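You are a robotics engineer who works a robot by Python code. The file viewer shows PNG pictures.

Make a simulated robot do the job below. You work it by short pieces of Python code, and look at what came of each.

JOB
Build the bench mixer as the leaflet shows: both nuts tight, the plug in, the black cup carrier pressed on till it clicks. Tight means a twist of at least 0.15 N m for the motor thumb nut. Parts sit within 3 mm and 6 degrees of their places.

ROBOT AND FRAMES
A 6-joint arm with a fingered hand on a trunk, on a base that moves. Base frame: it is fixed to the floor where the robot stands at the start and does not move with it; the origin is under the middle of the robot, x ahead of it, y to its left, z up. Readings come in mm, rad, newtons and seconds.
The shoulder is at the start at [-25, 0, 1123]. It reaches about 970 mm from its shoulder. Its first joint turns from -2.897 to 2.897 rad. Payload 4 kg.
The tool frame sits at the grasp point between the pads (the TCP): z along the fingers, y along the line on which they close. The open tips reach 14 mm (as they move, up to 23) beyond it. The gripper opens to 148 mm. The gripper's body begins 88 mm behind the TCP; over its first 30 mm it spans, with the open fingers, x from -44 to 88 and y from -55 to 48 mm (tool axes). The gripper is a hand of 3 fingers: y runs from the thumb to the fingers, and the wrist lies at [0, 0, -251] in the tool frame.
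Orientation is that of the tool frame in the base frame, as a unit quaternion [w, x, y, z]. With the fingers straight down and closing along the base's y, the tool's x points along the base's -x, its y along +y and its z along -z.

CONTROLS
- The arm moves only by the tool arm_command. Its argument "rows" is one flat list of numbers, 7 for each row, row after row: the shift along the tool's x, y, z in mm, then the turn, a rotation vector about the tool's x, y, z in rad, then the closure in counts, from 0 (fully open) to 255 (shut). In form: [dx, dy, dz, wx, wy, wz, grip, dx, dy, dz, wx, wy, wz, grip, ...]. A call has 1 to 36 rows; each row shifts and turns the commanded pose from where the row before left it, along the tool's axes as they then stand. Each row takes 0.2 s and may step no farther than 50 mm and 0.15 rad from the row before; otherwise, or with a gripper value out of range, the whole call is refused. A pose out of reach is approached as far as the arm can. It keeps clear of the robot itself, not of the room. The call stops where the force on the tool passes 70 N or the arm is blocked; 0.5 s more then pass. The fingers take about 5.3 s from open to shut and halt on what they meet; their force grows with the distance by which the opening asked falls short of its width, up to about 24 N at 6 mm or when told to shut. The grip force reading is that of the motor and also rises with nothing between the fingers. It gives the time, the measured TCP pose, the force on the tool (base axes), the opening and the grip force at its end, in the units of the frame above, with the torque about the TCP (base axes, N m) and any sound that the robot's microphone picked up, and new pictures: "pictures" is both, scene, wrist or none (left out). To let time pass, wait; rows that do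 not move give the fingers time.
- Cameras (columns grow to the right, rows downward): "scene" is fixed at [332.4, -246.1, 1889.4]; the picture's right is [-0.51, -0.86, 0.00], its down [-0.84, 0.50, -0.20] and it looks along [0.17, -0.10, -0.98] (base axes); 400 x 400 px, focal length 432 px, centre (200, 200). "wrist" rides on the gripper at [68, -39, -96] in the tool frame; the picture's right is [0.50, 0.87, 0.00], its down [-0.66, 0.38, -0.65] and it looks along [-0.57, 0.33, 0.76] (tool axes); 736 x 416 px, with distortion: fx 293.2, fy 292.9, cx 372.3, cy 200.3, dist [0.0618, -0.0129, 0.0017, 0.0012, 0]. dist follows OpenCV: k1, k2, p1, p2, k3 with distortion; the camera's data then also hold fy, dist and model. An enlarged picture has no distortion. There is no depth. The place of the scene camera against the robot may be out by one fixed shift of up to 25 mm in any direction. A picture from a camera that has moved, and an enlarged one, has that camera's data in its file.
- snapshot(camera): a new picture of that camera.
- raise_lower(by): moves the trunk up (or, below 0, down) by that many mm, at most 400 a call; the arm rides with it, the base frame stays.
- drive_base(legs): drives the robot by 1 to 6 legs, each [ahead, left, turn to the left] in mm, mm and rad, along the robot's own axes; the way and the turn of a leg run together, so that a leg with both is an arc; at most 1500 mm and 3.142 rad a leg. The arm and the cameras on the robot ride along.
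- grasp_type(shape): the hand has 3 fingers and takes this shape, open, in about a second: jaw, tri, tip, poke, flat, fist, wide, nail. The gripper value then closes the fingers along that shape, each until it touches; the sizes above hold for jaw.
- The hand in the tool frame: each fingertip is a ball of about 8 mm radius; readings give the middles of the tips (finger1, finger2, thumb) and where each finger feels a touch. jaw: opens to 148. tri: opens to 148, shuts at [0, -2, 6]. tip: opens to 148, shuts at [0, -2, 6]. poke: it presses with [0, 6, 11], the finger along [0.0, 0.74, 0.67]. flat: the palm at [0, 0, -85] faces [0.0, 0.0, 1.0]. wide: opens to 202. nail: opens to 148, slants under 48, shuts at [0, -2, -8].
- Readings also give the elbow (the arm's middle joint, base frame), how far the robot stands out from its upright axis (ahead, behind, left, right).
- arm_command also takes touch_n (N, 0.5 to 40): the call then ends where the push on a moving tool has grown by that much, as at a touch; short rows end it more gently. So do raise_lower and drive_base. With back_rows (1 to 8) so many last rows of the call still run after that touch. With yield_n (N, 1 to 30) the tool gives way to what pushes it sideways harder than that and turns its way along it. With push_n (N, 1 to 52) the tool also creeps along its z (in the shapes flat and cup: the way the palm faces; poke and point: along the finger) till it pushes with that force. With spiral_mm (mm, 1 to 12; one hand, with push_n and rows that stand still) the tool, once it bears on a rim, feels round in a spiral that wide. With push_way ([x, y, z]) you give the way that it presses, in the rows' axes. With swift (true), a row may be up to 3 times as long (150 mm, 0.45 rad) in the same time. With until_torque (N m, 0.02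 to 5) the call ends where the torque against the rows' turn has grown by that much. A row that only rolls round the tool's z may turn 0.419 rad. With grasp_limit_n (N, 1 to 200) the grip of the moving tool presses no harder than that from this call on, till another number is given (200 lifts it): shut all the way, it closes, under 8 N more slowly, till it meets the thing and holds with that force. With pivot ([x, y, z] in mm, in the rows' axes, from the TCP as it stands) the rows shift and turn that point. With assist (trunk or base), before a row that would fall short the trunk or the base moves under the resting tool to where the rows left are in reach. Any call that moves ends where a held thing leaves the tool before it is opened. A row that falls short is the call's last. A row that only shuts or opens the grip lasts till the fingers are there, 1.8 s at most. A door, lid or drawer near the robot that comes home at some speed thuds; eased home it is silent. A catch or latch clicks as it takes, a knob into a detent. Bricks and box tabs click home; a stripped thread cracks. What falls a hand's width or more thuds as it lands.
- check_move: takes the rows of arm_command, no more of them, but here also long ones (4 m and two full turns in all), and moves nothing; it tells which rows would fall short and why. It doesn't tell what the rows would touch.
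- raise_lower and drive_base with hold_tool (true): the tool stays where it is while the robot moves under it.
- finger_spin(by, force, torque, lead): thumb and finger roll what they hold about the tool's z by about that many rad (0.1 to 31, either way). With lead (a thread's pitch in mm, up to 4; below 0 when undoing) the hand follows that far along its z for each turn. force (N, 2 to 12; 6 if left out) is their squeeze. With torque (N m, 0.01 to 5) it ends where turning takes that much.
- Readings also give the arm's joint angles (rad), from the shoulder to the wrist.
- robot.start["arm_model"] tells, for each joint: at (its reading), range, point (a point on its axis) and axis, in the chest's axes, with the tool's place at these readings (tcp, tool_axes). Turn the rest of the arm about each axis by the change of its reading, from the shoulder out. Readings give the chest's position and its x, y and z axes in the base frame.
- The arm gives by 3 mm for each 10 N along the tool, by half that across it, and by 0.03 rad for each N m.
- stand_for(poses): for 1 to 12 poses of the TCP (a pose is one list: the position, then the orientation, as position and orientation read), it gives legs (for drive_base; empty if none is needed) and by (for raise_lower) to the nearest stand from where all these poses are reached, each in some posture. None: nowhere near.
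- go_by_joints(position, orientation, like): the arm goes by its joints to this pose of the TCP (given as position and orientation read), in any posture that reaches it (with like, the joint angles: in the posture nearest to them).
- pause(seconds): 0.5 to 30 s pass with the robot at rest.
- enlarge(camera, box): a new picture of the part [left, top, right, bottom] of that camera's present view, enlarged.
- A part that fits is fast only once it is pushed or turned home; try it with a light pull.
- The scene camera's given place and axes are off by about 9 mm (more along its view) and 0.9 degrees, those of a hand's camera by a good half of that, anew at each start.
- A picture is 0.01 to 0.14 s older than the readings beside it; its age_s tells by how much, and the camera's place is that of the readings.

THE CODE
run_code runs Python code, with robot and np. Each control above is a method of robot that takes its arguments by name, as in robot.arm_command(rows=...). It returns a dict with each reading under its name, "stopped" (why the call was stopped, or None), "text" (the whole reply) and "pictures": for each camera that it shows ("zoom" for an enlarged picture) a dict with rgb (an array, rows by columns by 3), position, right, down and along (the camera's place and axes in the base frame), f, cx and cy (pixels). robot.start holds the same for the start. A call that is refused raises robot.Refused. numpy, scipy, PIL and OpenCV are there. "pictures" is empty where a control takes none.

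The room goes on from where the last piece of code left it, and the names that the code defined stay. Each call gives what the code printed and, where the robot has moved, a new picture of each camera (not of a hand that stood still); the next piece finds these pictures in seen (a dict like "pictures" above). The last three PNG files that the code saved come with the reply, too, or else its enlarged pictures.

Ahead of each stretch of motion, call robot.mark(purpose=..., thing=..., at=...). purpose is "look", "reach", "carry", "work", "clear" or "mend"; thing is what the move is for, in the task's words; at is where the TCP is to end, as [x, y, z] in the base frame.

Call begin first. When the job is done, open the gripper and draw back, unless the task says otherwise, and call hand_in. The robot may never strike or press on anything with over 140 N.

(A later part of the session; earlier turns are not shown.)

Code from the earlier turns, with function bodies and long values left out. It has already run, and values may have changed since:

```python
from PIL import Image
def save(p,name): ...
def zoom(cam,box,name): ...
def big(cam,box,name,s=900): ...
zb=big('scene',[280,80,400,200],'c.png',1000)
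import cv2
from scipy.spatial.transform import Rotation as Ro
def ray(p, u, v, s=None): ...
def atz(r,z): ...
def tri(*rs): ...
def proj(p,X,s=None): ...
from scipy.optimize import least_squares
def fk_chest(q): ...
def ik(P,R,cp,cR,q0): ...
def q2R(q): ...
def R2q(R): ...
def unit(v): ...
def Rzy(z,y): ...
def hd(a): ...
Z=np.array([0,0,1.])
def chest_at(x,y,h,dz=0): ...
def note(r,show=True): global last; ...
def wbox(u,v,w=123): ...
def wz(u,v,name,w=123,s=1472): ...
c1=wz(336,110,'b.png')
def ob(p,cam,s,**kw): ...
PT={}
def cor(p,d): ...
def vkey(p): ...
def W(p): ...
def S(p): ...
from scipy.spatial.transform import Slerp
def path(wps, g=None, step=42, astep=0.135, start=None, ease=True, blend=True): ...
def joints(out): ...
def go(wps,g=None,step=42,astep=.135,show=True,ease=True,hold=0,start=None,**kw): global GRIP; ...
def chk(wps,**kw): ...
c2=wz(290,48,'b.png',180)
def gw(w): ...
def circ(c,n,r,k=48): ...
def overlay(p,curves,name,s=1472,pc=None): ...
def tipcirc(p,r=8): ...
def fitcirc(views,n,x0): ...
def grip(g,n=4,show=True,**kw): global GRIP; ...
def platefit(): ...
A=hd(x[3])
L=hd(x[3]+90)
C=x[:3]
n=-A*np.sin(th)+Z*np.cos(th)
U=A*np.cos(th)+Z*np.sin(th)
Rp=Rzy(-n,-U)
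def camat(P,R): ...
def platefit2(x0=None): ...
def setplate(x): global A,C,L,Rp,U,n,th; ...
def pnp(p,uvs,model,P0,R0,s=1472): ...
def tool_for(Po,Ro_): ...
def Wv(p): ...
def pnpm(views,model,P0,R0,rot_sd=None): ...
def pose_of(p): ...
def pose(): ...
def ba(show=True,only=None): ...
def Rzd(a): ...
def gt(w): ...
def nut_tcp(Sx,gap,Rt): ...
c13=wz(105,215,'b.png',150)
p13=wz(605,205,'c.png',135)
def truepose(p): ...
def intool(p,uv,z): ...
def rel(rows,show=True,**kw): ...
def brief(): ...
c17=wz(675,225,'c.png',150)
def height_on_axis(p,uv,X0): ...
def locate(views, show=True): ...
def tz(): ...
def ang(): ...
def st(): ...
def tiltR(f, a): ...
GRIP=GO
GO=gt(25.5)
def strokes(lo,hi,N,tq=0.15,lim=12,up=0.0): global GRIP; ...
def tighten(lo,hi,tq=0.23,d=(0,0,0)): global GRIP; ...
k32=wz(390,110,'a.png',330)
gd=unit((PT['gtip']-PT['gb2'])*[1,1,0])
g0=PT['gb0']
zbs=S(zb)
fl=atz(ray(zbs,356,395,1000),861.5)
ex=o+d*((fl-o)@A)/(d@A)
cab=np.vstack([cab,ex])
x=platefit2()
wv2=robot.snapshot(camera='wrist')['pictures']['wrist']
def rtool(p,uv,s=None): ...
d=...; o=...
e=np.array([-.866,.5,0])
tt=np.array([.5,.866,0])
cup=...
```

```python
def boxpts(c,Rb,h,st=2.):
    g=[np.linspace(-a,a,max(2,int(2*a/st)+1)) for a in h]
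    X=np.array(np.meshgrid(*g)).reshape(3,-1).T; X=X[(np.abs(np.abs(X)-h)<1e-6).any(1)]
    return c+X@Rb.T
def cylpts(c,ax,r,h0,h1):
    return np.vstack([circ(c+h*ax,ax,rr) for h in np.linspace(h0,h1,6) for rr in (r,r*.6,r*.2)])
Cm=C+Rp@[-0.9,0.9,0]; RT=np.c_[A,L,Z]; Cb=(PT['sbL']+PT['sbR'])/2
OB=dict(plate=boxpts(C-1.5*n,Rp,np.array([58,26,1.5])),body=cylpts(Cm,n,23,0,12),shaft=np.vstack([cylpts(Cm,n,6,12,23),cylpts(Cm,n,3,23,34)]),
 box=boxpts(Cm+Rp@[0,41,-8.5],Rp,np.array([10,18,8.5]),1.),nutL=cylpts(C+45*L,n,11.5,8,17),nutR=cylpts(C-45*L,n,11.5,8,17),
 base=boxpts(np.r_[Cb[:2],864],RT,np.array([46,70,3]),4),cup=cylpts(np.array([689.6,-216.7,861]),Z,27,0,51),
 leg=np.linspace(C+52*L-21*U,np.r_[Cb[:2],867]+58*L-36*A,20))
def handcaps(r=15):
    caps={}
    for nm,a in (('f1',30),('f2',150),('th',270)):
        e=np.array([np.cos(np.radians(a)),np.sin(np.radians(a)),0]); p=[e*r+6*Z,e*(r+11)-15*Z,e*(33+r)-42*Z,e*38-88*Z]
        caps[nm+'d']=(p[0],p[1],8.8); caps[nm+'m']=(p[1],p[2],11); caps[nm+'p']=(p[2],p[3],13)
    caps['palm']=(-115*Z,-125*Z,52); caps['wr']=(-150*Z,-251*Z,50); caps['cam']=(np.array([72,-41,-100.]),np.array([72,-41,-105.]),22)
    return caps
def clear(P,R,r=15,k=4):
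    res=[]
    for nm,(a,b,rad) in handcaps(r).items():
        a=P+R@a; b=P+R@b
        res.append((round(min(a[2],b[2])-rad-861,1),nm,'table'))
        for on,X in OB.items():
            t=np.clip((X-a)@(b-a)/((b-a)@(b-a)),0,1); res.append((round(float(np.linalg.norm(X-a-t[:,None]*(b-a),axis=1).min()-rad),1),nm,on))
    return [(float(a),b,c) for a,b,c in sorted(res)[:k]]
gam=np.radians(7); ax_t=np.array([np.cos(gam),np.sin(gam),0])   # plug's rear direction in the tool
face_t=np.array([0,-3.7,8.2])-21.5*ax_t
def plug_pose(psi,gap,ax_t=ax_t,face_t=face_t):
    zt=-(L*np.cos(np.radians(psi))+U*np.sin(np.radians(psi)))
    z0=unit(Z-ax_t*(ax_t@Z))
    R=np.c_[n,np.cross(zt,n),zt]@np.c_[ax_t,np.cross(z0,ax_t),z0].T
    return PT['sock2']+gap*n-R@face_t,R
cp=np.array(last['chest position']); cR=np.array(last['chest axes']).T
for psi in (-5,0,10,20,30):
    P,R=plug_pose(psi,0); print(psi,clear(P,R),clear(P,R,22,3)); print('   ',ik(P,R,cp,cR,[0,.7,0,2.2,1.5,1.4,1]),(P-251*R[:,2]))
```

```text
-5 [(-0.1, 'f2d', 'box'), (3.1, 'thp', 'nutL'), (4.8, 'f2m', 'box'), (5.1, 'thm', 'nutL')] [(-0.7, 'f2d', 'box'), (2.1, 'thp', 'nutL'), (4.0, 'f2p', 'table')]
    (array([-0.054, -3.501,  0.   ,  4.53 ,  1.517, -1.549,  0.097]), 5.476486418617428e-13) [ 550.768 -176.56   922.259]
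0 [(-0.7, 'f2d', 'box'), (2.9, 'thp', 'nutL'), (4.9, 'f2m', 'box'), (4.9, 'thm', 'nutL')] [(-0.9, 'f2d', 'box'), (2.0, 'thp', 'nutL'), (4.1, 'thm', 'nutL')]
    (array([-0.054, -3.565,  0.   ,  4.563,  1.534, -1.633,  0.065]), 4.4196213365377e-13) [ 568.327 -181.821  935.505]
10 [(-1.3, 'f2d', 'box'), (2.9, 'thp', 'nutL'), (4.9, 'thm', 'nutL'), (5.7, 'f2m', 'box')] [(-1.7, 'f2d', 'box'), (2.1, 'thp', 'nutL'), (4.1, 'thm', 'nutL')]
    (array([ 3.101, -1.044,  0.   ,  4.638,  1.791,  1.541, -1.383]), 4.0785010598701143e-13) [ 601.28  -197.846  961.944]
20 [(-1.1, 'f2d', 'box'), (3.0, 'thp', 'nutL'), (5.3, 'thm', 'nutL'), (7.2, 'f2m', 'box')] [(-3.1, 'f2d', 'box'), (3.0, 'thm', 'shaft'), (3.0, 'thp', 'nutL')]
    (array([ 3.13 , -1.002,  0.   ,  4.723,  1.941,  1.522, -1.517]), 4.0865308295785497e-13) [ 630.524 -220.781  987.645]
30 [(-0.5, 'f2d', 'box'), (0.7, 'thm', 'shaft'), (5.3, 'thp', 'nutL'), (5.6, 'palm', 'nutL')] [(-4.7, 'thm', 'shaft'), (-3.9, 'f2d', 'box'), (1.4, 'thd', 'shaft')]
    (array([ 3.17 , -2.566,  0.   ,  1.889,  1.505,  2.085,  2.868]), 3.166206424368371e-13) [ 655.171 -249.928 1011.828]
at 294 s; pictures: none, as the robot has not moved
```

```python
face_t=np.array([0,-3.5,8.2])-20.5*ax_t
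gd=unit((PT['gtip']-PT['gb2'])*[1,1,0])
Rg=np.c_[-gd,np.cross(-Z,-gd),-Z]@Rzd(-7)
Pg=np.r_[PT['gb0'][:2],867]-Rg@face_t; print(Pg)
P,R=pose()
wA=[(P+15*n,R),(P+52*n-20*L,tiltR(1,42)),(np.array([430,-500,975.]),tiltR(.45,15)),(Pg+[0,0,38],Rg)]
Pi,Ri=plug_pose(6,0,ax_t,face_t); sl=Slerp([0,1],Ro.from_matrix([Rg,Ri]))
wB=[(Pg,Rg),(Pg+[0,0,35],Rg),(np.array([425,-485,960.]),sl(.5).as_matrix()),plug_pose(6,32,ax_t,face_t),(Pi,Ri)]
out,rows=path(wA+wB)
joints(out)
for p,r in out: print(p.round(),clear(p,r,16,2))
print(robot.check_move(rows=rows)['text'])
```

```text
[ 385.003 -556.87   875.2  ]
[ 530.66  -400.928  968.116] [0.664 0.191 0.    2.42  1.824 0.445 1.628] 0.0 
[ 504.943 -412.737  993.65 ] [0.758 0.123 0.    2.409 1.557 0.483 1.72 ] 0.0 
[ 487.502 -433.045  989.31 ] [0.808 0.158 0.    2.329 1.282 0.496 1.84 ] 0.0 
[ 470.06  -453.354  984.969] [0.845 0.197 0.    2.248 1.041 0.52  1.933] 0.0 
[ 452.619 -473.662  980.629] [0.872 0.238 0.    2.169 0.832 0.549 2.   ] 0.0 
[ 435.178 -493.971  976.289] [0.892 0.281 0.    2.093 0.649 0.579 2.045] 0.0 
[ 420.563 -511.927  962.039] [0.901 0.349 0.    2.012 0.501 0.615 2.059] 0.0 
[ 407.141 -528.891  943.605] [0.904 0.427 0.    1.93  0.367 0.653 2.064] 0.0 
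[ 393.72  -545.854  925.172] [0.903 0.505 0.    1.848 0.24  0.691 2.064] 0.0 
[ 385.003 -556.87   898.799] [0.898 0.581 0.    1.798 0.167 0.685 2.057] 0.0 
[ 385.003 -556.87   892.681] [0.896 0.592 0.    1.8   0.169 0.672 2.055] 0.0 
[ 388.735 -550.165  914.846] [0.873 0.51  0.    1.874 0.121 0.611 2.142] 0.0 
[ 395.241 -538.474  922.947] [ 0.817  0.433  0.     1.998 -0.017  0.452  2.359] 0.0 
[ 401.748 -526.782  931.049] [ 0.749  0.37   0.     2.107 -0.329  0.327  2.759] 0.0 
[ 408.254 -515.091  939.15 ] [ 0.669  0.324  0.     2.199 -0.885  0.287  3.414] 0.0 LIM
[ 414.761 -503.399  947.251] [ 0.578  0.298  0.     2.274 -1.369  0.364  4.01 ] 0.0 LIM
[ 421.267 -491.708  955.352] [ 0.478  0.292  0.     2.33  -1.592  0.508  4.356] 0.0 LIM
[ 427.653 -479.805  960.085] [ 0.375  0.317  0.     2.367 -1.678  0.675  4.579] 0.0 LIM
[ 433.878 -467.618  960.283] [ 0.273  0.375  0.     2.383 -1.695  0.847  4.751] 0.0 LIM
[ 440.102 -455.43   960.481] [ 0.179  0.45   0.     2.376 -1.665  1.011  4.881] 0.0 LIM
[ 446.327 -443.243  960.68 ] [ 0.097  0.536  0.     2.348 -1.609  1.163  4.985] 0.0 LIM
[ 452.551 -431.055  960.878] [ 0.029  0.628  0.     2.301 -1.54   1.302  5.069] 0.0 LIM
[ 458.776 -418.868  961.077] [-0.023  0.72   0.     2.239 -1.467  1.432  5.138] 0.0 LIM
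[ 469.55  -412.465  951.939] [-0.05   0.814  0.     2.155 -1.416  1.522  5.178] 0.0 LIM
[ 480.818 -416.737  935.306] [-0.048  0.866  0.     2.095 -1.418  1.523  5.17 ] 0.0 LIM
[ 531. -401.  968.] [(8.5, 'f2d', 'nutL'), (9.3, 'f1d', 'nutL')]
[ 505. -413.  994.] [(26.0, 'thd', 'shaft'), (28.9, 'f1d', 'shaft')]
[ 488. -433.  989.] [(26.1, 'thd', 'shaft'), (27.6, 'f2d', 'shaft')]
[ 470. -453.  985.] [(34.0, 'f2d', 'shaft'), (39.9, 'thd', 'shaft')]
[ 453. -474.  981.] [(44.1, 'thd', 'nutR'), (51.8, 'f2d', 'nutR')]
[ 435. -494.  976.] [(54.9, 'thd', 'nutR'), (61.0, 'f2d', 'nutR')]
[ 421. -512.  962.] [(66.8, 'thd', 'nutR'), (69.4, 'thd', 'plate')]
[ 407. -529.  944.] [(66.4, 'f1d', 'table'), (67.1, 'f2d', 'table')]
[ 394. -546.  925.] [(48.9, 'f1d', 'table'), (49.0, 'f2d', 'table')]
[ 385. -557.  899.] [(23.0, 'f1d', 'table'), (23.0, 'f2d', 'table')]
[ 385. -557.  893.] [(16.9, 'f1d', 'table'), (16.9, 'f2d', 'table')]
[ 389. -550.  915.] [(38.0, 'f2d', 'table'), (39.3, 'thd', 'table')]
[ 395. -538.  923.] [(44.3, 'f2d', 'table'), (47.9, 'thd', 'table')]
[ 402. -527.  931.] [(50.7, 'f2d', 'table'), (56.7, 'thd', 'table')]
[ 408. -515.  939.] [(51.4, 'thp', 'nutR'), (53.4, 'thm', 'nutR')]
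[ 415. -503.  947.] [(47.5, 'thp', 'nutR'), (49.5, 'thm', 'nutR')]
[ 421. -492.  955.] [(48.5, 'thp', 'nutR'), (48.8, 'thm', 'nutR')]
[ 428. -480.  960.] [(48.1, 'thm', 'nutR'), (49.4, 'thp', 'shaft')]
[ 434. -468.  960.] [(38.0, 'thp', 'shaft'), (40.0, 'thm', 'shaft')]
[ 440. -455.  960.] [(29.6, 'thp', 'shaft'), (31.6, 'thm', 'shaft')]
[ 446. -443.  961.] [(25.8, 'thp', 'shaft'), (27.1, 'thm', 'shaft')]
[ 453. -431.  961.] [(25.5, 'f2m', 'box'), (25.8, 'thm', 'shaft')]
[ 459. -419.  961.] [(23.8, 'f2m', 'box'), (26.5, 'f2d', 'box')]
[ 470. -412.  952.] [(14.7, 'f2m', 'box'), (15.7, 'f2d', 'box')]
[ 481. -417.  935.] [(-2.3, 'f2d', 'box'), (1.8, 'thp', 'nutL')]
would fall short: row 15, 16, 17, 18, 19, 20, 21, 22, 23, 24, 25 (row 15: joint 6 at its end (1 is at the shoulder); short by 8.0 mm and 0.07 rad; another posture of the arm reaches the last pose; with assist the robot looks for a place from which the rows are in reach)
fingertips at the last pose, as now bent (base frame): [[467.0, -414.0, 942.0], [479.0, -420.0, 917.0], [491.0, -426.0, 941.0]]
at 294 s; pictures: scene, wrist
```

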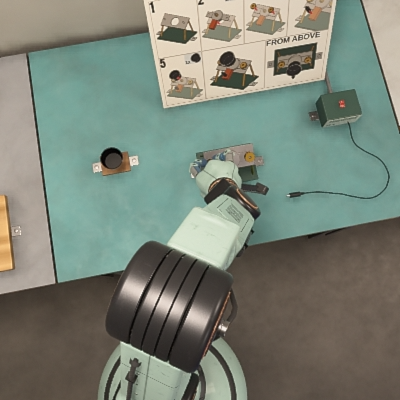

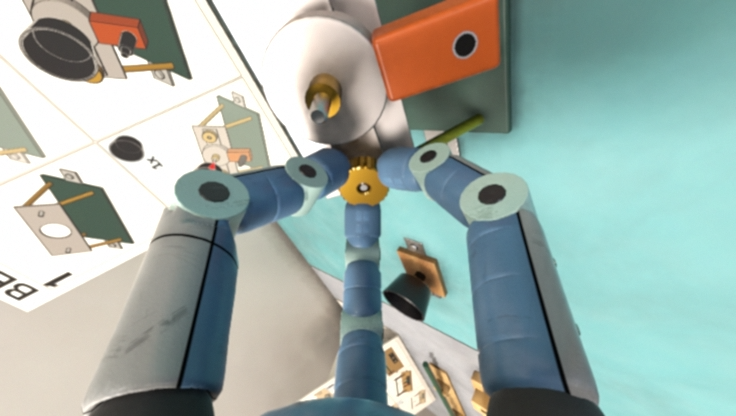

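```python
def fk(q):
    p,r=fk_chest(q); u_,_,v_=np.linalg.svd(cR@r); return cp+cR@p,u_@v_
def jsim(Pa,Ra,Pb,Rb,qa0=[.87,.5,0,1.9,.1,.6,2.1],qb0=[0,.7,0,2.2,1.7,-1.45,2.0]):
    qa,_=ik(Pa,Ra,cp,cR,qa0); qb,_=ik(Pb,Rb,cp,cR,qb0); print(qa,qb)
    for t in np.linspace(0,1,16):
        p,r=fk(qa+(qb-qa)*t); rear=p+r@(face_t+36.5*ax_t); tip=p+r@(face_t-9*ax_t)
        print(round(t,2),p.round(),'lead',round(np.linalg.norm(rear-ex)),'rear dir',(r@ax_t).round(2),'tip',round(min(np.linalg.norm(X-tip,axis=1).min() for X in OB.values())),clear(p,r,15,2))
    return qa,qb
qa,qb=jsim(Pg+[0,0,60],Rg,*plug_pose(6,35,ax_t,face_t))
```

```text
[0.905 0.516 0.    1.786 0.154 0.762 2.067] [-0.052  0.777  0.     2.196  1.727 -1.522  2.041]
0.0 [ 385. -557.  935.] lead 228 rear dir [-0.39 -0.92 -0.  ] tip 98 [(59.5, 'f1d', 'table'), (59.5, 'f2d', 'table')]
0.07 [ 433. -562.  918.] lead 203 rear dir [-0.42 -0.91  0.04] tip 62 [(40.8, 'f2d', 'table'), (42.2, 'f1d', 'table')]
0.13 [ 475. -565.  904.] lead 192 rear dir [-0.45 -0.89  0.08] tip 44 [(25.9, 'f2d', 'table'), (28.6, 'f1d', 'table')]
0.2 [ 510. -567.  894.] lead 191 rear dir [-0.5  -0.86  0.12] tip 28 [(1.9, 'f2p', 'plate'), (3.9, 'f2m', 'plate')]
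0.27 [ 539. -567.  885.] lead 197 rear dir [-0.55 -0.82  0.16] tip 19 [(-12.7, 'f2p', 'plate'), (-10.3, 'f2p', 'nutR')]
0.33 [ 559. -565.  878.] lead 205 rear dir [-0.61 -0.77  0.21] tip 31 [(-22.8, 'palm', 'plate'), (-17.3, 'palm', 'nutR')]
0.4 [ 572. -561.  873.] lead 213 rear dir [-0.67 -0.7   0.25] tip 44 [(-32.6, 'palm', 'plate'), (-21.2, 'palm', 'nutR')]
0.47 [ 578. -555.  870.] lead 221 rear dir [-0.72 -0.63  0.3 ] tip 49 [(-37.6, 'palm', 'plate'), (-24.8, 'palm', 'body')]
0.53 [ 577. -547.  868.] lead 228 rear dir [-0.76 -0.55  0.36] tip 47 [(-42.7, 'palm', 'plate'), (-36.6, 'palm', 'body')]
0.6 [ 569. -536.  870.] lead 235 rear dir [-0.78 -0.45  0.43] tip 38 [(-50.4, 'palm', 'plate'), (-45.3, 'palm', 'body')]
0.67 [ 556. -523.  874.] lead 245 rear dir [-0.79 -0.35  0.49] tip 21 [(-51.4, 'palm', 'plate'), (-46.4, 'palm', 'body')]
0.73 [ 539. -506.  883.] lead 259 rear dir [-0.79 -0.25  0.57] tip 3 [(-51.8, 'palm', 'nutL'), (-45.5, 'palm', 'plate')]
0.8 [ 520. -487.  896.] lead 278 rear dir [-0.76 -0.14  0.64] tip 9 [(-46.7, 'palm', 'nutL'), (-33.7, 'palm', 'plate')]
0.87 [ 499. -464.  914.] lead 304 rear dir [-0.71 -0.02  0.71] tip 25 [(-19.2, 'palm', 'nutL'), (-11.9, 'palm', 'plate')]
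0.93 [ 479. -438.  937.] lead 336 rear dir [-0.64  0.09  0.77] tip 7 [(-10.7, 'f2m', 'box'), (-8.6, 'f2d', 'box')]
1.0 [ 462. -409.  964.] lead 374 rear dir [-0.55  0.21  0.81] tip 26 [(27.4, 'f2m', 'box'), (29.7, 'f2d', 'box')]
at 294 s; pictures: none, as the robot has not moved
```

```python
def wristpath(Pa,qa,Pb,qb,N,bulge=np.zeros(3)):
    out=[]; qs=[]; q=np.array(qa,float)
    for t in np.linspace(0,1,N+1)[1:]:
        Pt=Pa+(Pb-Pa)*t+bulge*np.sin(np.pi*t); w=qa[4:]+(qb[4:]-qa[4:])*t
        s=least_squares(lambda x:fk(np.r_[x[0],x[1],0,x[2],w])[0]-Pt,q[[0,1,3]])
        q=np.r_[s.x[0],s.x[1],0,s.x[2],w]; qs.append(q); out.append(fk(q))
    return out,qs
Pb,Rb=plug_pose(6,30,ax_t,face_t)
qa,_=ik(Pg+[0,0,35],Rg,cp,cR,qa); qb,_=ik(Pb,Rb,cp,cR,qb)
o2,qs=wristpath(Pg+[0,0,35],qa,Pb,qb,16,np.array([-5,0,20.]))
for (p,r),q in zip(o2,qs): print(p.round(),q,round(np.linalg.norm(p+r@(face_t+36.5*ax_t)-ex)),(r@ax_t).round(2),clear(p,r,15,1))
out,rows=path(wA+[(Pg+[0,0,35],Rg)]+o2)
print(robot.check_move(rows=rows)['text'])
P,R=pose()
robot.mark(purpose='clear',thing='second thumb nut',at=[float(v) for v in P+15*n])
rel([(0,0,0,0,0,0,GO),(0,0,-5,0,0,0,GO),(0,0,-10,0,0,0,GO)],show=False); GRIP=GO
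robot.mark(purpose='reach',thing='plug',at=[float(v) for v in Pg])
go(wA[1:],g=gt(34),step=35)
g33=wz(365,150,'a.png',240)
```

```text
[ 389. -548.  917.] [0.905 0.489 0.    1.915 0.26  0.569 2.059] 230 [-0.47 -0.88  0.04] [(40.0, 'f2d', 'table')]
[ 393. -539.  924.] [0.896 0.424 0.    2.028 0.358 0.43  2.058] 239 [-0.55 -0.83  0.09] [(45.7, 'f2d', 'table')]
[ 397. -529.  931.] [0.874 0.367 0.    2.13  0.456 0.29  2.056] 248 [-0.62 -0.78  0.13] [(51.1, 'f2d', 'table')]
[ 401. -520.  937.] [0.837 0.318 0.    2.222 0.553 0.151 2.055] 257 [-0.68 -0.72  0.17] [(56.3, 'f2d', 'table')]
[ 406. -511.  942.] [0.786 0.279 0.    2.301 0.651 0.012 2.054] 266 [-0.72 -0.66  0.22] [(60.9, 'f2d', 'table')]
[ 410. -502.  947.] [ 0.721  0.253  0.     2.367  0.749 -0.128  2.052] 276 [-0.76 -0.6   0.27] [(65.1, 'f2d', 'table')]
[ 415. -493.  951.] [ 0.645  0.239  0.     2.418  0.847 -0.267  2.051] 285 [-0.78 -0.54  0.32] [(59.1, 'f2p', 'box')]
[ 420. -484.  955.] [ 0.56   0.24   0.     2.456  0.944 -0.407  2.05 ] 294 [-0.8  -0.48  0.37] [(53.9, 'f2m', 'box')]
[ 425. -475.  958.] [ 0.468  0.256  0.     2.479  1.042 -0.546  2.049] 303 [-0.8  -0.42  0.43] [(48.5, 'f2m', 'box')]
[ 430. -465.  960.] [ 0.373  0.288  0.     2.488  1.14  -0.685  2.047] 313 [-0.79 -0.36  0.49] [(43.7, 'f2m', 'box')]
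[ 435. -456.  961.] [ 0.279  0.336  0.     2.482  1.238 -0.825  2.046] 322 [-0.78 -0.3   0.55] [(39.6, 'f2m', 'box')]
[ 441. -447.  961.] [ 0.188  0.402  0.     2.46   1.336 -0.964  2.045] 331 [-0.75 -0.23  0.62] [(35.5, 'f2m', 'box')]
[ 447. -438.  961.] [ 0.106  0.483  0.     2.42   1.433 -1.104  2.043] 341 [-0.71 -0.14  0.69] [(31.1, 'f2m', 'box')]
[ 453. -429.  961.] [ 0.036  0.579  0.     2.362  1.531 -1.243  2.042] 350 [-0.66 -0.04  0.75] [(27.4, 'f2m', 'box')]
[ 458. -420.  960.] [-0.017  0.683  0.     2.283  1.629 -1.382  2.041] 361 [-0.61  0.07  0.79] [(24.6, 'f2m', 'box')]
[ 464. -410.  960.] [-0.051  0.79   0.     2.182  1.727 -1.522  2.04 ] 371 [-0.55  0.21  0.81] [(23.0, 'f2m', 'box')]
every row is in reach
fingertips at the last pose, as now bent (base frame): [[450.0, -408.0, 966.0], [463.0, -413.0, 941.0], [474.0, -420.0, 965.0]]
time_s: 298.7
position: [386.6, -558.7, 911.6]
orientation: [0.001, -0.598, 0.801, 0.001]
wrist_force: [-0.1, 0.3, 0.5]
torque: [0.02, 0.01, -0.01]
gripper_width: 34.0
grasp_force: 0.0
shape: tip
fingertips: [[22.0, 12.9, 5.4], [-22.6, 13.0, 5.6], [-0.1, -26.1, 6.1]]
joint angles: [0.899, 0.56, 0.0, 1.785, 0.161, 0.719, 2.066]
elbow: [327.4, -313.1, 1397.8]
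joints allow a turn about the tool's z of: [0.873, -5.061]
trunk travel left (down, up): [-273.0, 44.0]
robot x, y, heading: [238.1, -87.1, -0.346]
stands out: [365.0, 279.0, 361.0, 487.0]
chest position: [188.1, -68.3, 1127.9]
chest axes: [[0.9328, -0.3343, -0.1343], [0.3374, 0.9414, 0.0], [0.1264, -0.0453, 0.9909]]
at 299 s; pictures: scene, wrist, a.png
```

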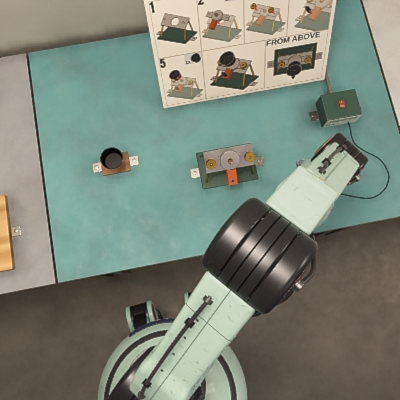

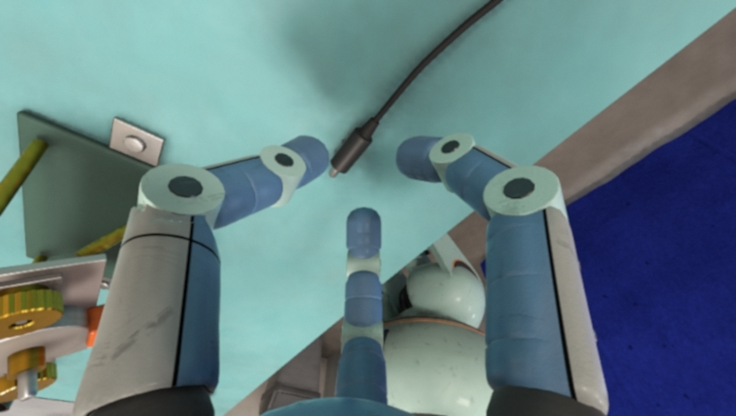

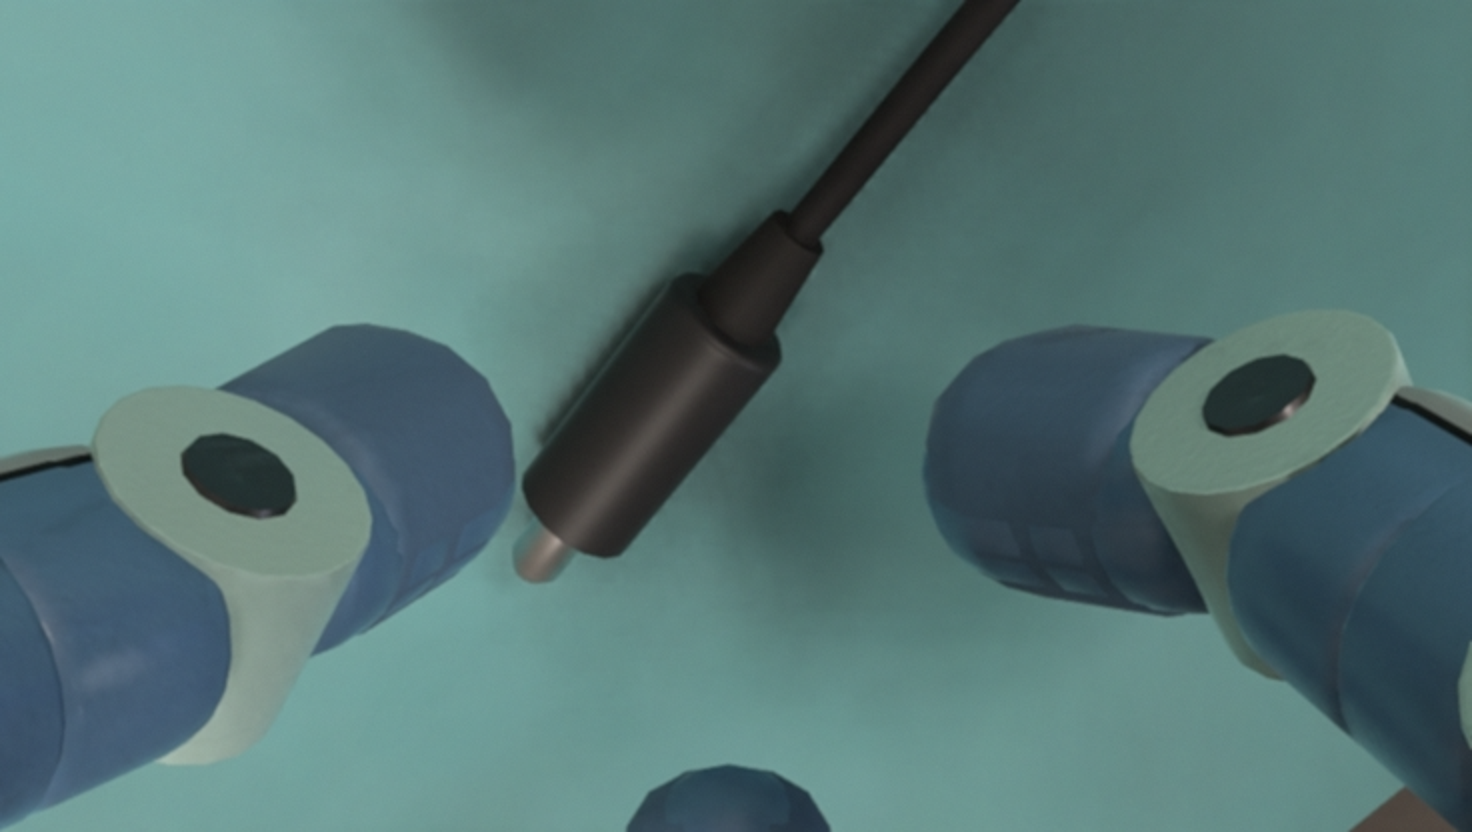

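```python
b33=wz(135,143,'b.png'); s33=wz(70,320,'c.png',280)
def plugcurves(face,rear):
    return [circ(face,rear,6),circ(face+25.5*rear,rear,6),circ(face+26*rear,rear,4),circ(face+36*rear,rear,2.7),circ(face-6.5*rear,rear,2.75),circ(face-9*rear,rear,1.5)]
overlay(g33,plugcurves(np.r_[PT['gb0'][:2],867],-gd),'a.png')
print({k:proj(W(s33),PT[k],1472).round() for k in ('stR','pFR','shaft2')},proj(W(b33),PT['sbR'],1472))
```

```text
{'stR': array([152., 415.]), 'pFR': array([551., 106.]), 'shaft2': array([189., 793.])} [719.666 462.555]
at 299 s; pictures: b.png, c.png, a.png
```

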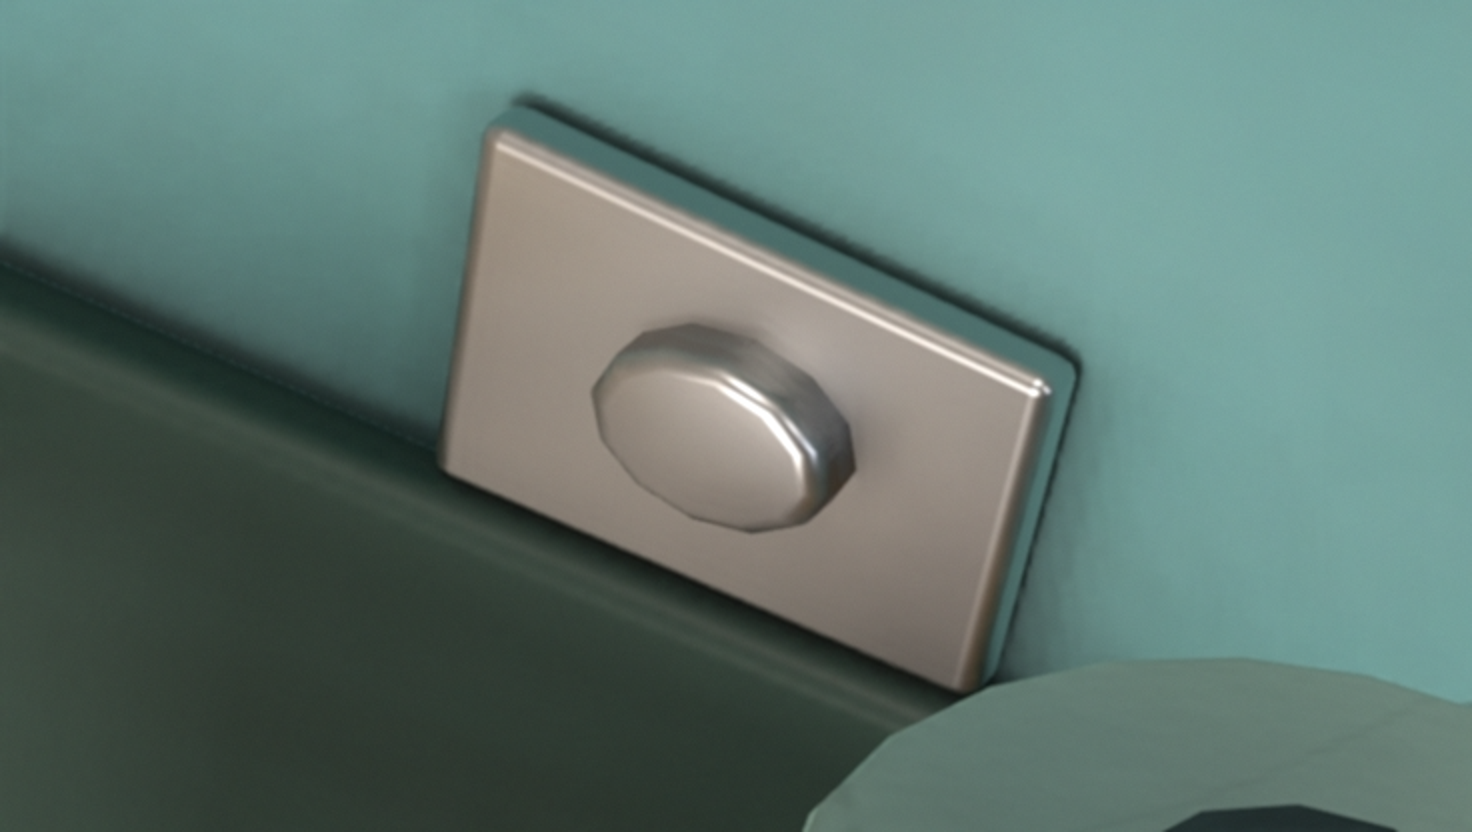

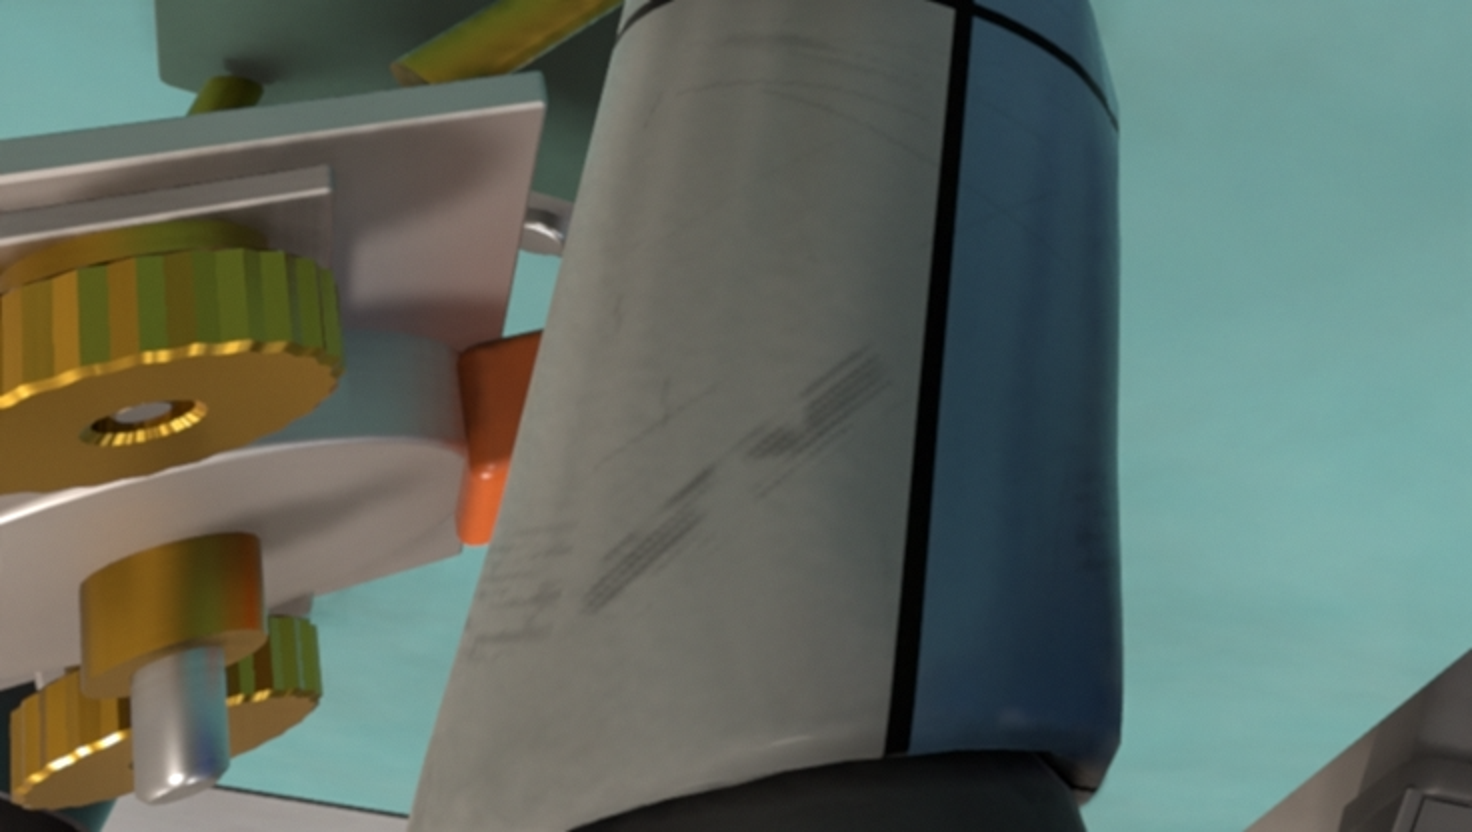

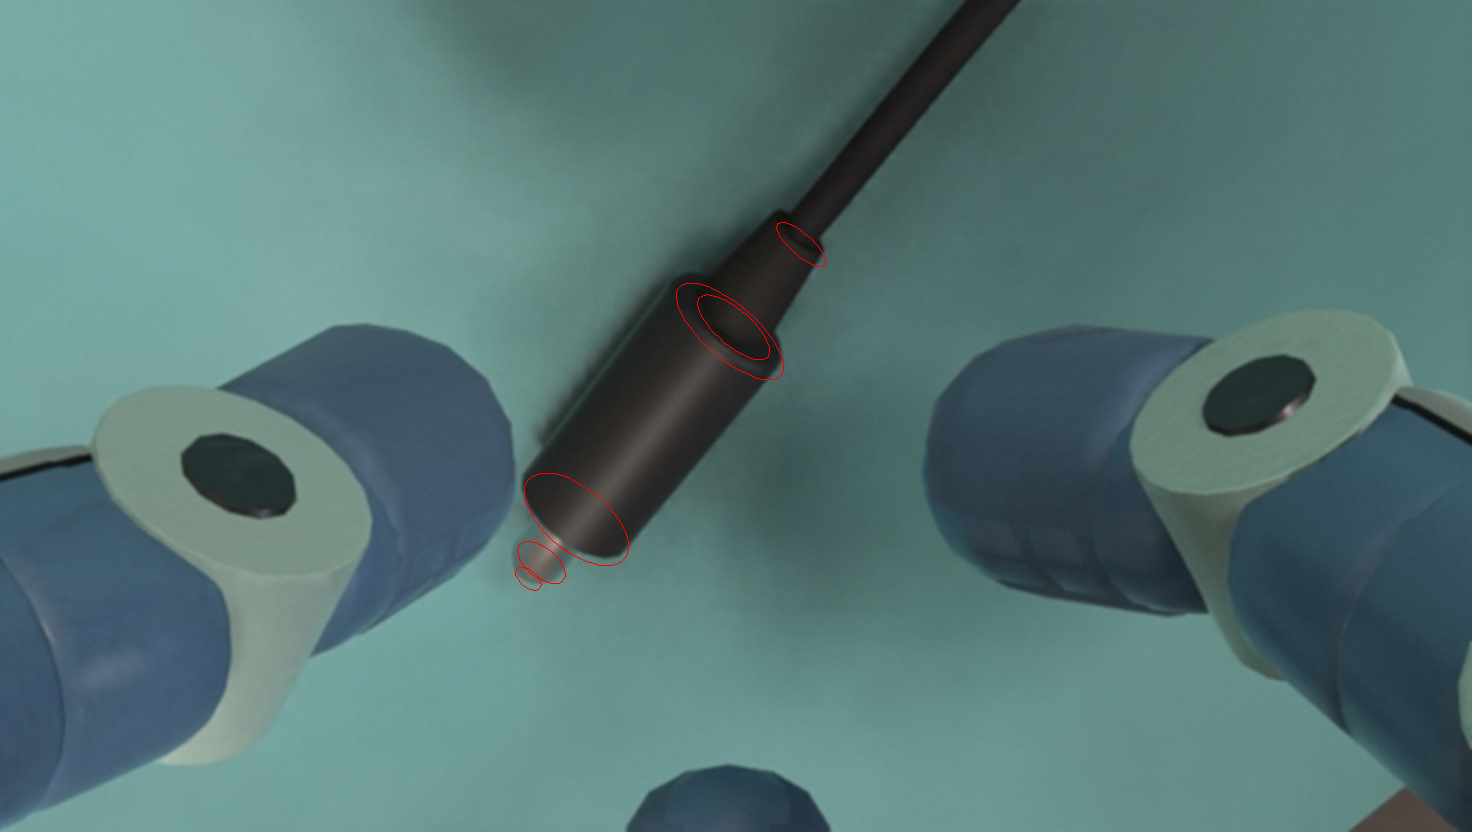

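```python
v=[(b33,dict(sbR=(706,449))),(s33,dict(stR=(145,413),pFR=(546,102),shaft2=(181,790)))]
for p,u in v: ob(p,'w',1472,**u)
P,R=locate(v); print(P,pose()[0])
overlay(g33,plugcurves(np.r_[PT['gb0'][:2],867],-gd),'b.png',pc=Wv(g33))
_,r1=path([(Pg+[0,0,5],Rg)],step=12,start=(P,R),ease=False)
note(robot.arm_command(rows=r1+[0,0,1.2,0,0,0,GRIP]*6,touch_n=3))
g34=wz(365,175,'a.png',240)
overlay(g34,plugcurves(np.r_[PT['gb0'][:2],867],-gd),'a.png')
```

```text
loc res [ 0.5  0.6 -1.1 -1.2 -0.5 -0.   0.9  0.7  0.1  0.4  0.5 -0.7  0.6 -0.1]
[ 385.555 -559.522  912.896] [ 385.88  -560.048  912.891]
time_s: 301.8
position: [385.3, -553.5, 875.2]
orientation: [0.0, -0.602, 0.798, 0.001]
wrist_force: [0.0, 0.2, 0.9]
torque: [0.01, 0.0, -0.02]
gripper_width: 34.6
grasp_force: 0.1
shape: tip
fingertips: [[22.0, 12.9, 5.4], [-22.6, 13.0, 5.6], [0.1, -25.2, 6.6]]
touch: [-, [-22.1, 11.6, 14.8], -]
joint angles: [0.888, 0.618, 0.0, 1.813, 0.178, 0.632, 2.047]
elbow: [332.5, -323.7, 1381.3]
joints allow a turn about the tool's z of: [0.873, -5.061]
trunk travel left (down, up): [-273.0, 44.0]
robot x, y, heading: [238.1, -87.1, -0.346]
stands out: [363.0, 279.0, 361.0, 481.0]
chest position: [188.2, -68.3, 1127.8]
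chest axes: [[0.9328, -0.3343, -0.1343], [0.3374, 0.9414, 0.0], [0.1265, -0.0453, 0.9909]]
stopped in row 9: the force on the tool changed by as much as was asked; the commanded pose now lies on the row's line, as far along as the tool got
at 302 s; pictures: scene, wrist, b.png, a.png
```

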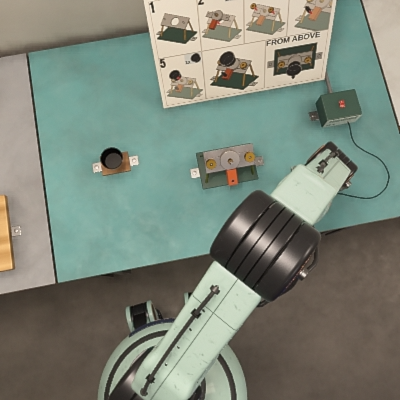

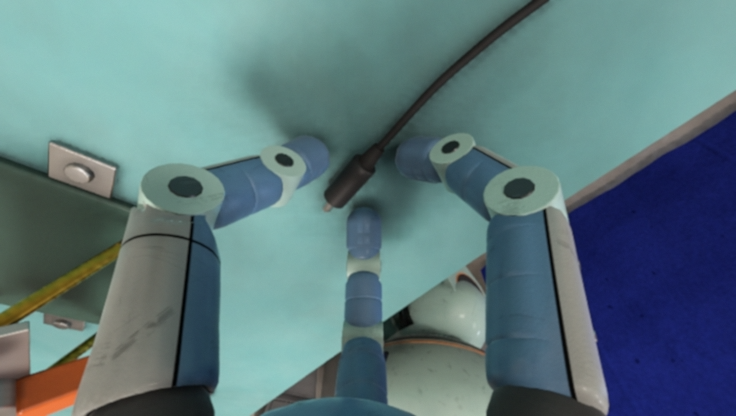

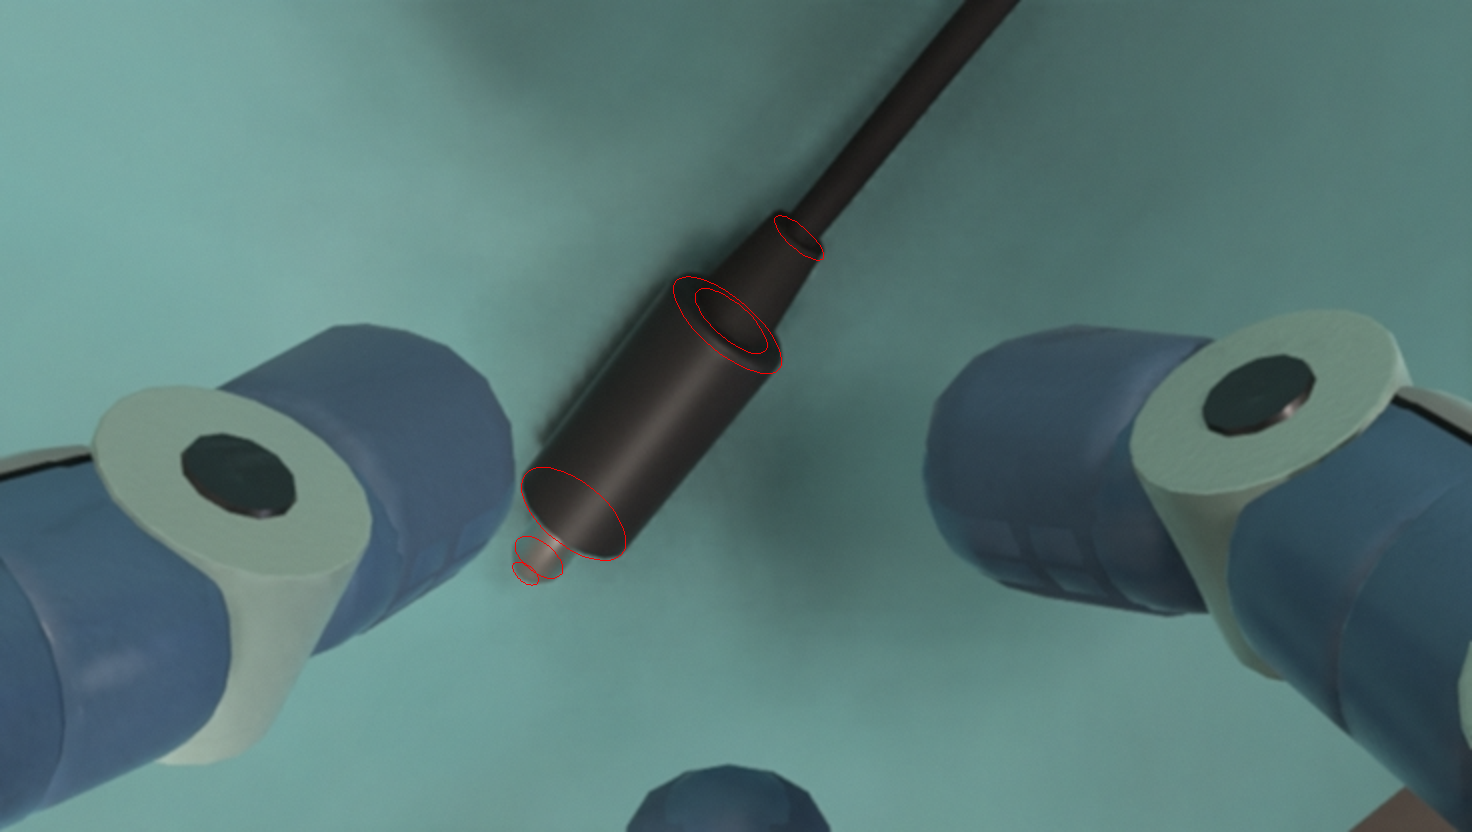

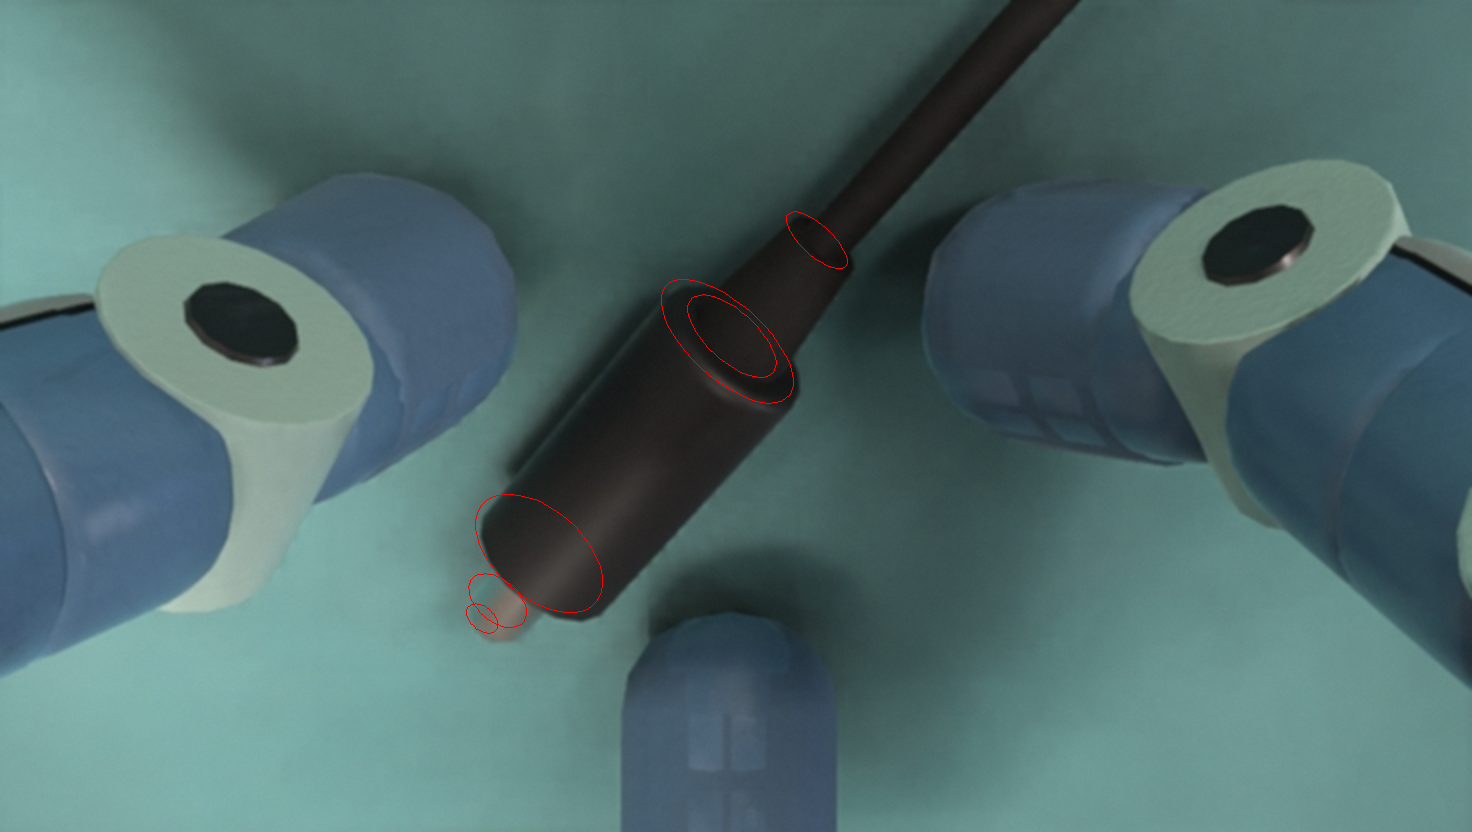

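```python
def hull_d(pts2,uv):
    h=cv2.convexHull(np.array(pts2,np.float32)); return cv2.pointPolygonTest(h,(float(uv[0]),float(uv[1])),True)
def tcam(p):
    P,R=pose_of(p); q=W(p); q=dict(q)
    q['position']=R.T@(q['position']-P)
    for k in ('right','down','along'): q[k]=R.T@q[k]
    return q
def projs(pc,X,s=1472):
    d=np.array(X)-pc['position']; k=s/max(pc['rgb'].shape[:2])
    return np.c_[pc['f']*(d@pc['right'])/(d@pc['along'])+pc['cx'],pc['f']*(d@pc['down'])/(d@pc['along'])+pc['cy']]*k
def plugparts(face,rear):
    return dict(body=np.vstack([circ(face,rear,5.7),circ(face+.4*rear,rear,6),circ(face+25.4*rear,rear,6),circ(face+26*rear,rear,5.4)]),
      rel=np.vstack([circ(face+26*rear,rear,4.1),circ(face+36*rear,rear,2.8)]),
      pin=np.vstack([circ(face,rear,2.75),circ(face-7*rear,rear,2.75),circ(face-9*rear,rear,1.6)]))
def axof(a,b): return np.array([np.cos(a)*np.cos(b),np.sin(a)*np.cos(b),np.sin(b)])
def fitplug(views,x0,prior=None):
    def f(x):
        pp=plugparts(x[:3],axof(x[3],x[4])); r=[]
        for pc,s,pts in views:
            for k,l in pts.items():
                q=projs(pc,pp[k],s); r+=[hull_d(q,uv) for uv in l]
        return np.r_[r,prior(x)] if prior else np.array(r)
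    def jac(x):
        return np.array([(f(x+e)-f(x-e))/(2*np.abs(e).max()) for e in np.diag([.05,.05,.05,.002,.002])]).T
    s=least_squares(f,x0,jac=jac); print('res',s.fun.round(1),'sd',np.sqrt(np.diag(np.linalg.inv(s.jac.T@s.jac)))); return s.x
xp=fitplug([(tcam(g34),1472,dict(body=[(483,530),(580,619),(700,507),(799,385),(690,283)],rel=[(853,268),(800,213)],pin=[(495,641)]))],[-20,-6,8,.12,0],lambda x:[(x[2]-8.5)/.3,x[4]/.003])
print(xp,np.degrees(xp[3]),face_t)
```

```text
res [-0.7 -1.3 -1.6  0.2 -1.   0.5  0.3  1.6 -0.4 -0.5] sd [0.139 0.097 0.192 0.003 0.003]
[-16.517  -6.67    8.386   0.112  -0.001] 6.402526297979361 [-20.347  -5.998   8.2  ]
at 302 s; pictures: none, as the robot has not moved
```

```python
rel([(2.0,-0.1,-0.3,0,0,0,gt(30)),(1.6,-0.1,0.1,0,0,0,gt(27)),(0,0,0,0,0,0,gt(27)),(0,0,0,0,0,0,255),(0,0,0,0,0,0,255)],grasp_limit_n=9); GRIP=255
g35=wz(365,175,'a.png',200)
```

```text
time_s: 304.5
position: [385.2, -557.6, 874.2]
orientation: [0.0, -0.602, 0.798, 0.001]
wrist_force: [-0.1, -0.1, -1.3]
mean force: [-0.19, -0.08, 0.75]
torque: [0.05, 0.03, -0.01]
gripper_width: 17.2
grasp_force: 9.6
shape: tip
fingertips: [[1.5, 2.8, 5.2], [-11.2, 4.5, 1.6], [0.1, -18.6, 5.2]]
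touch: [[-0.8, -0.7, 5.1], -, [-1.5, -12.4, 6.5]]
joint angles: [0.89, 0.627, 0.0, 1.798, 0.176, 0.639, 2.047]
elbow: [333.3, -325.8, 1379.7]
joints allow a turn about the tool's z of: [0.873, -5.061]
trunk travel left (down, up): [-273.0, 44.0]
robot x, y, heading: [238.1, -87.1, -0.346]
stands out: [361.0, 279.0, 361.0, 485.0]
chest position: [188.2, -68.3, 1127.9]
chest axes: [[0.9328, -0.3343, -0.1344], [0.3374, 0.9414, 0.0], [0.1265, -0.0453, 0.9909]]
at 304 s; pictures: scene, wrist, a.png
```

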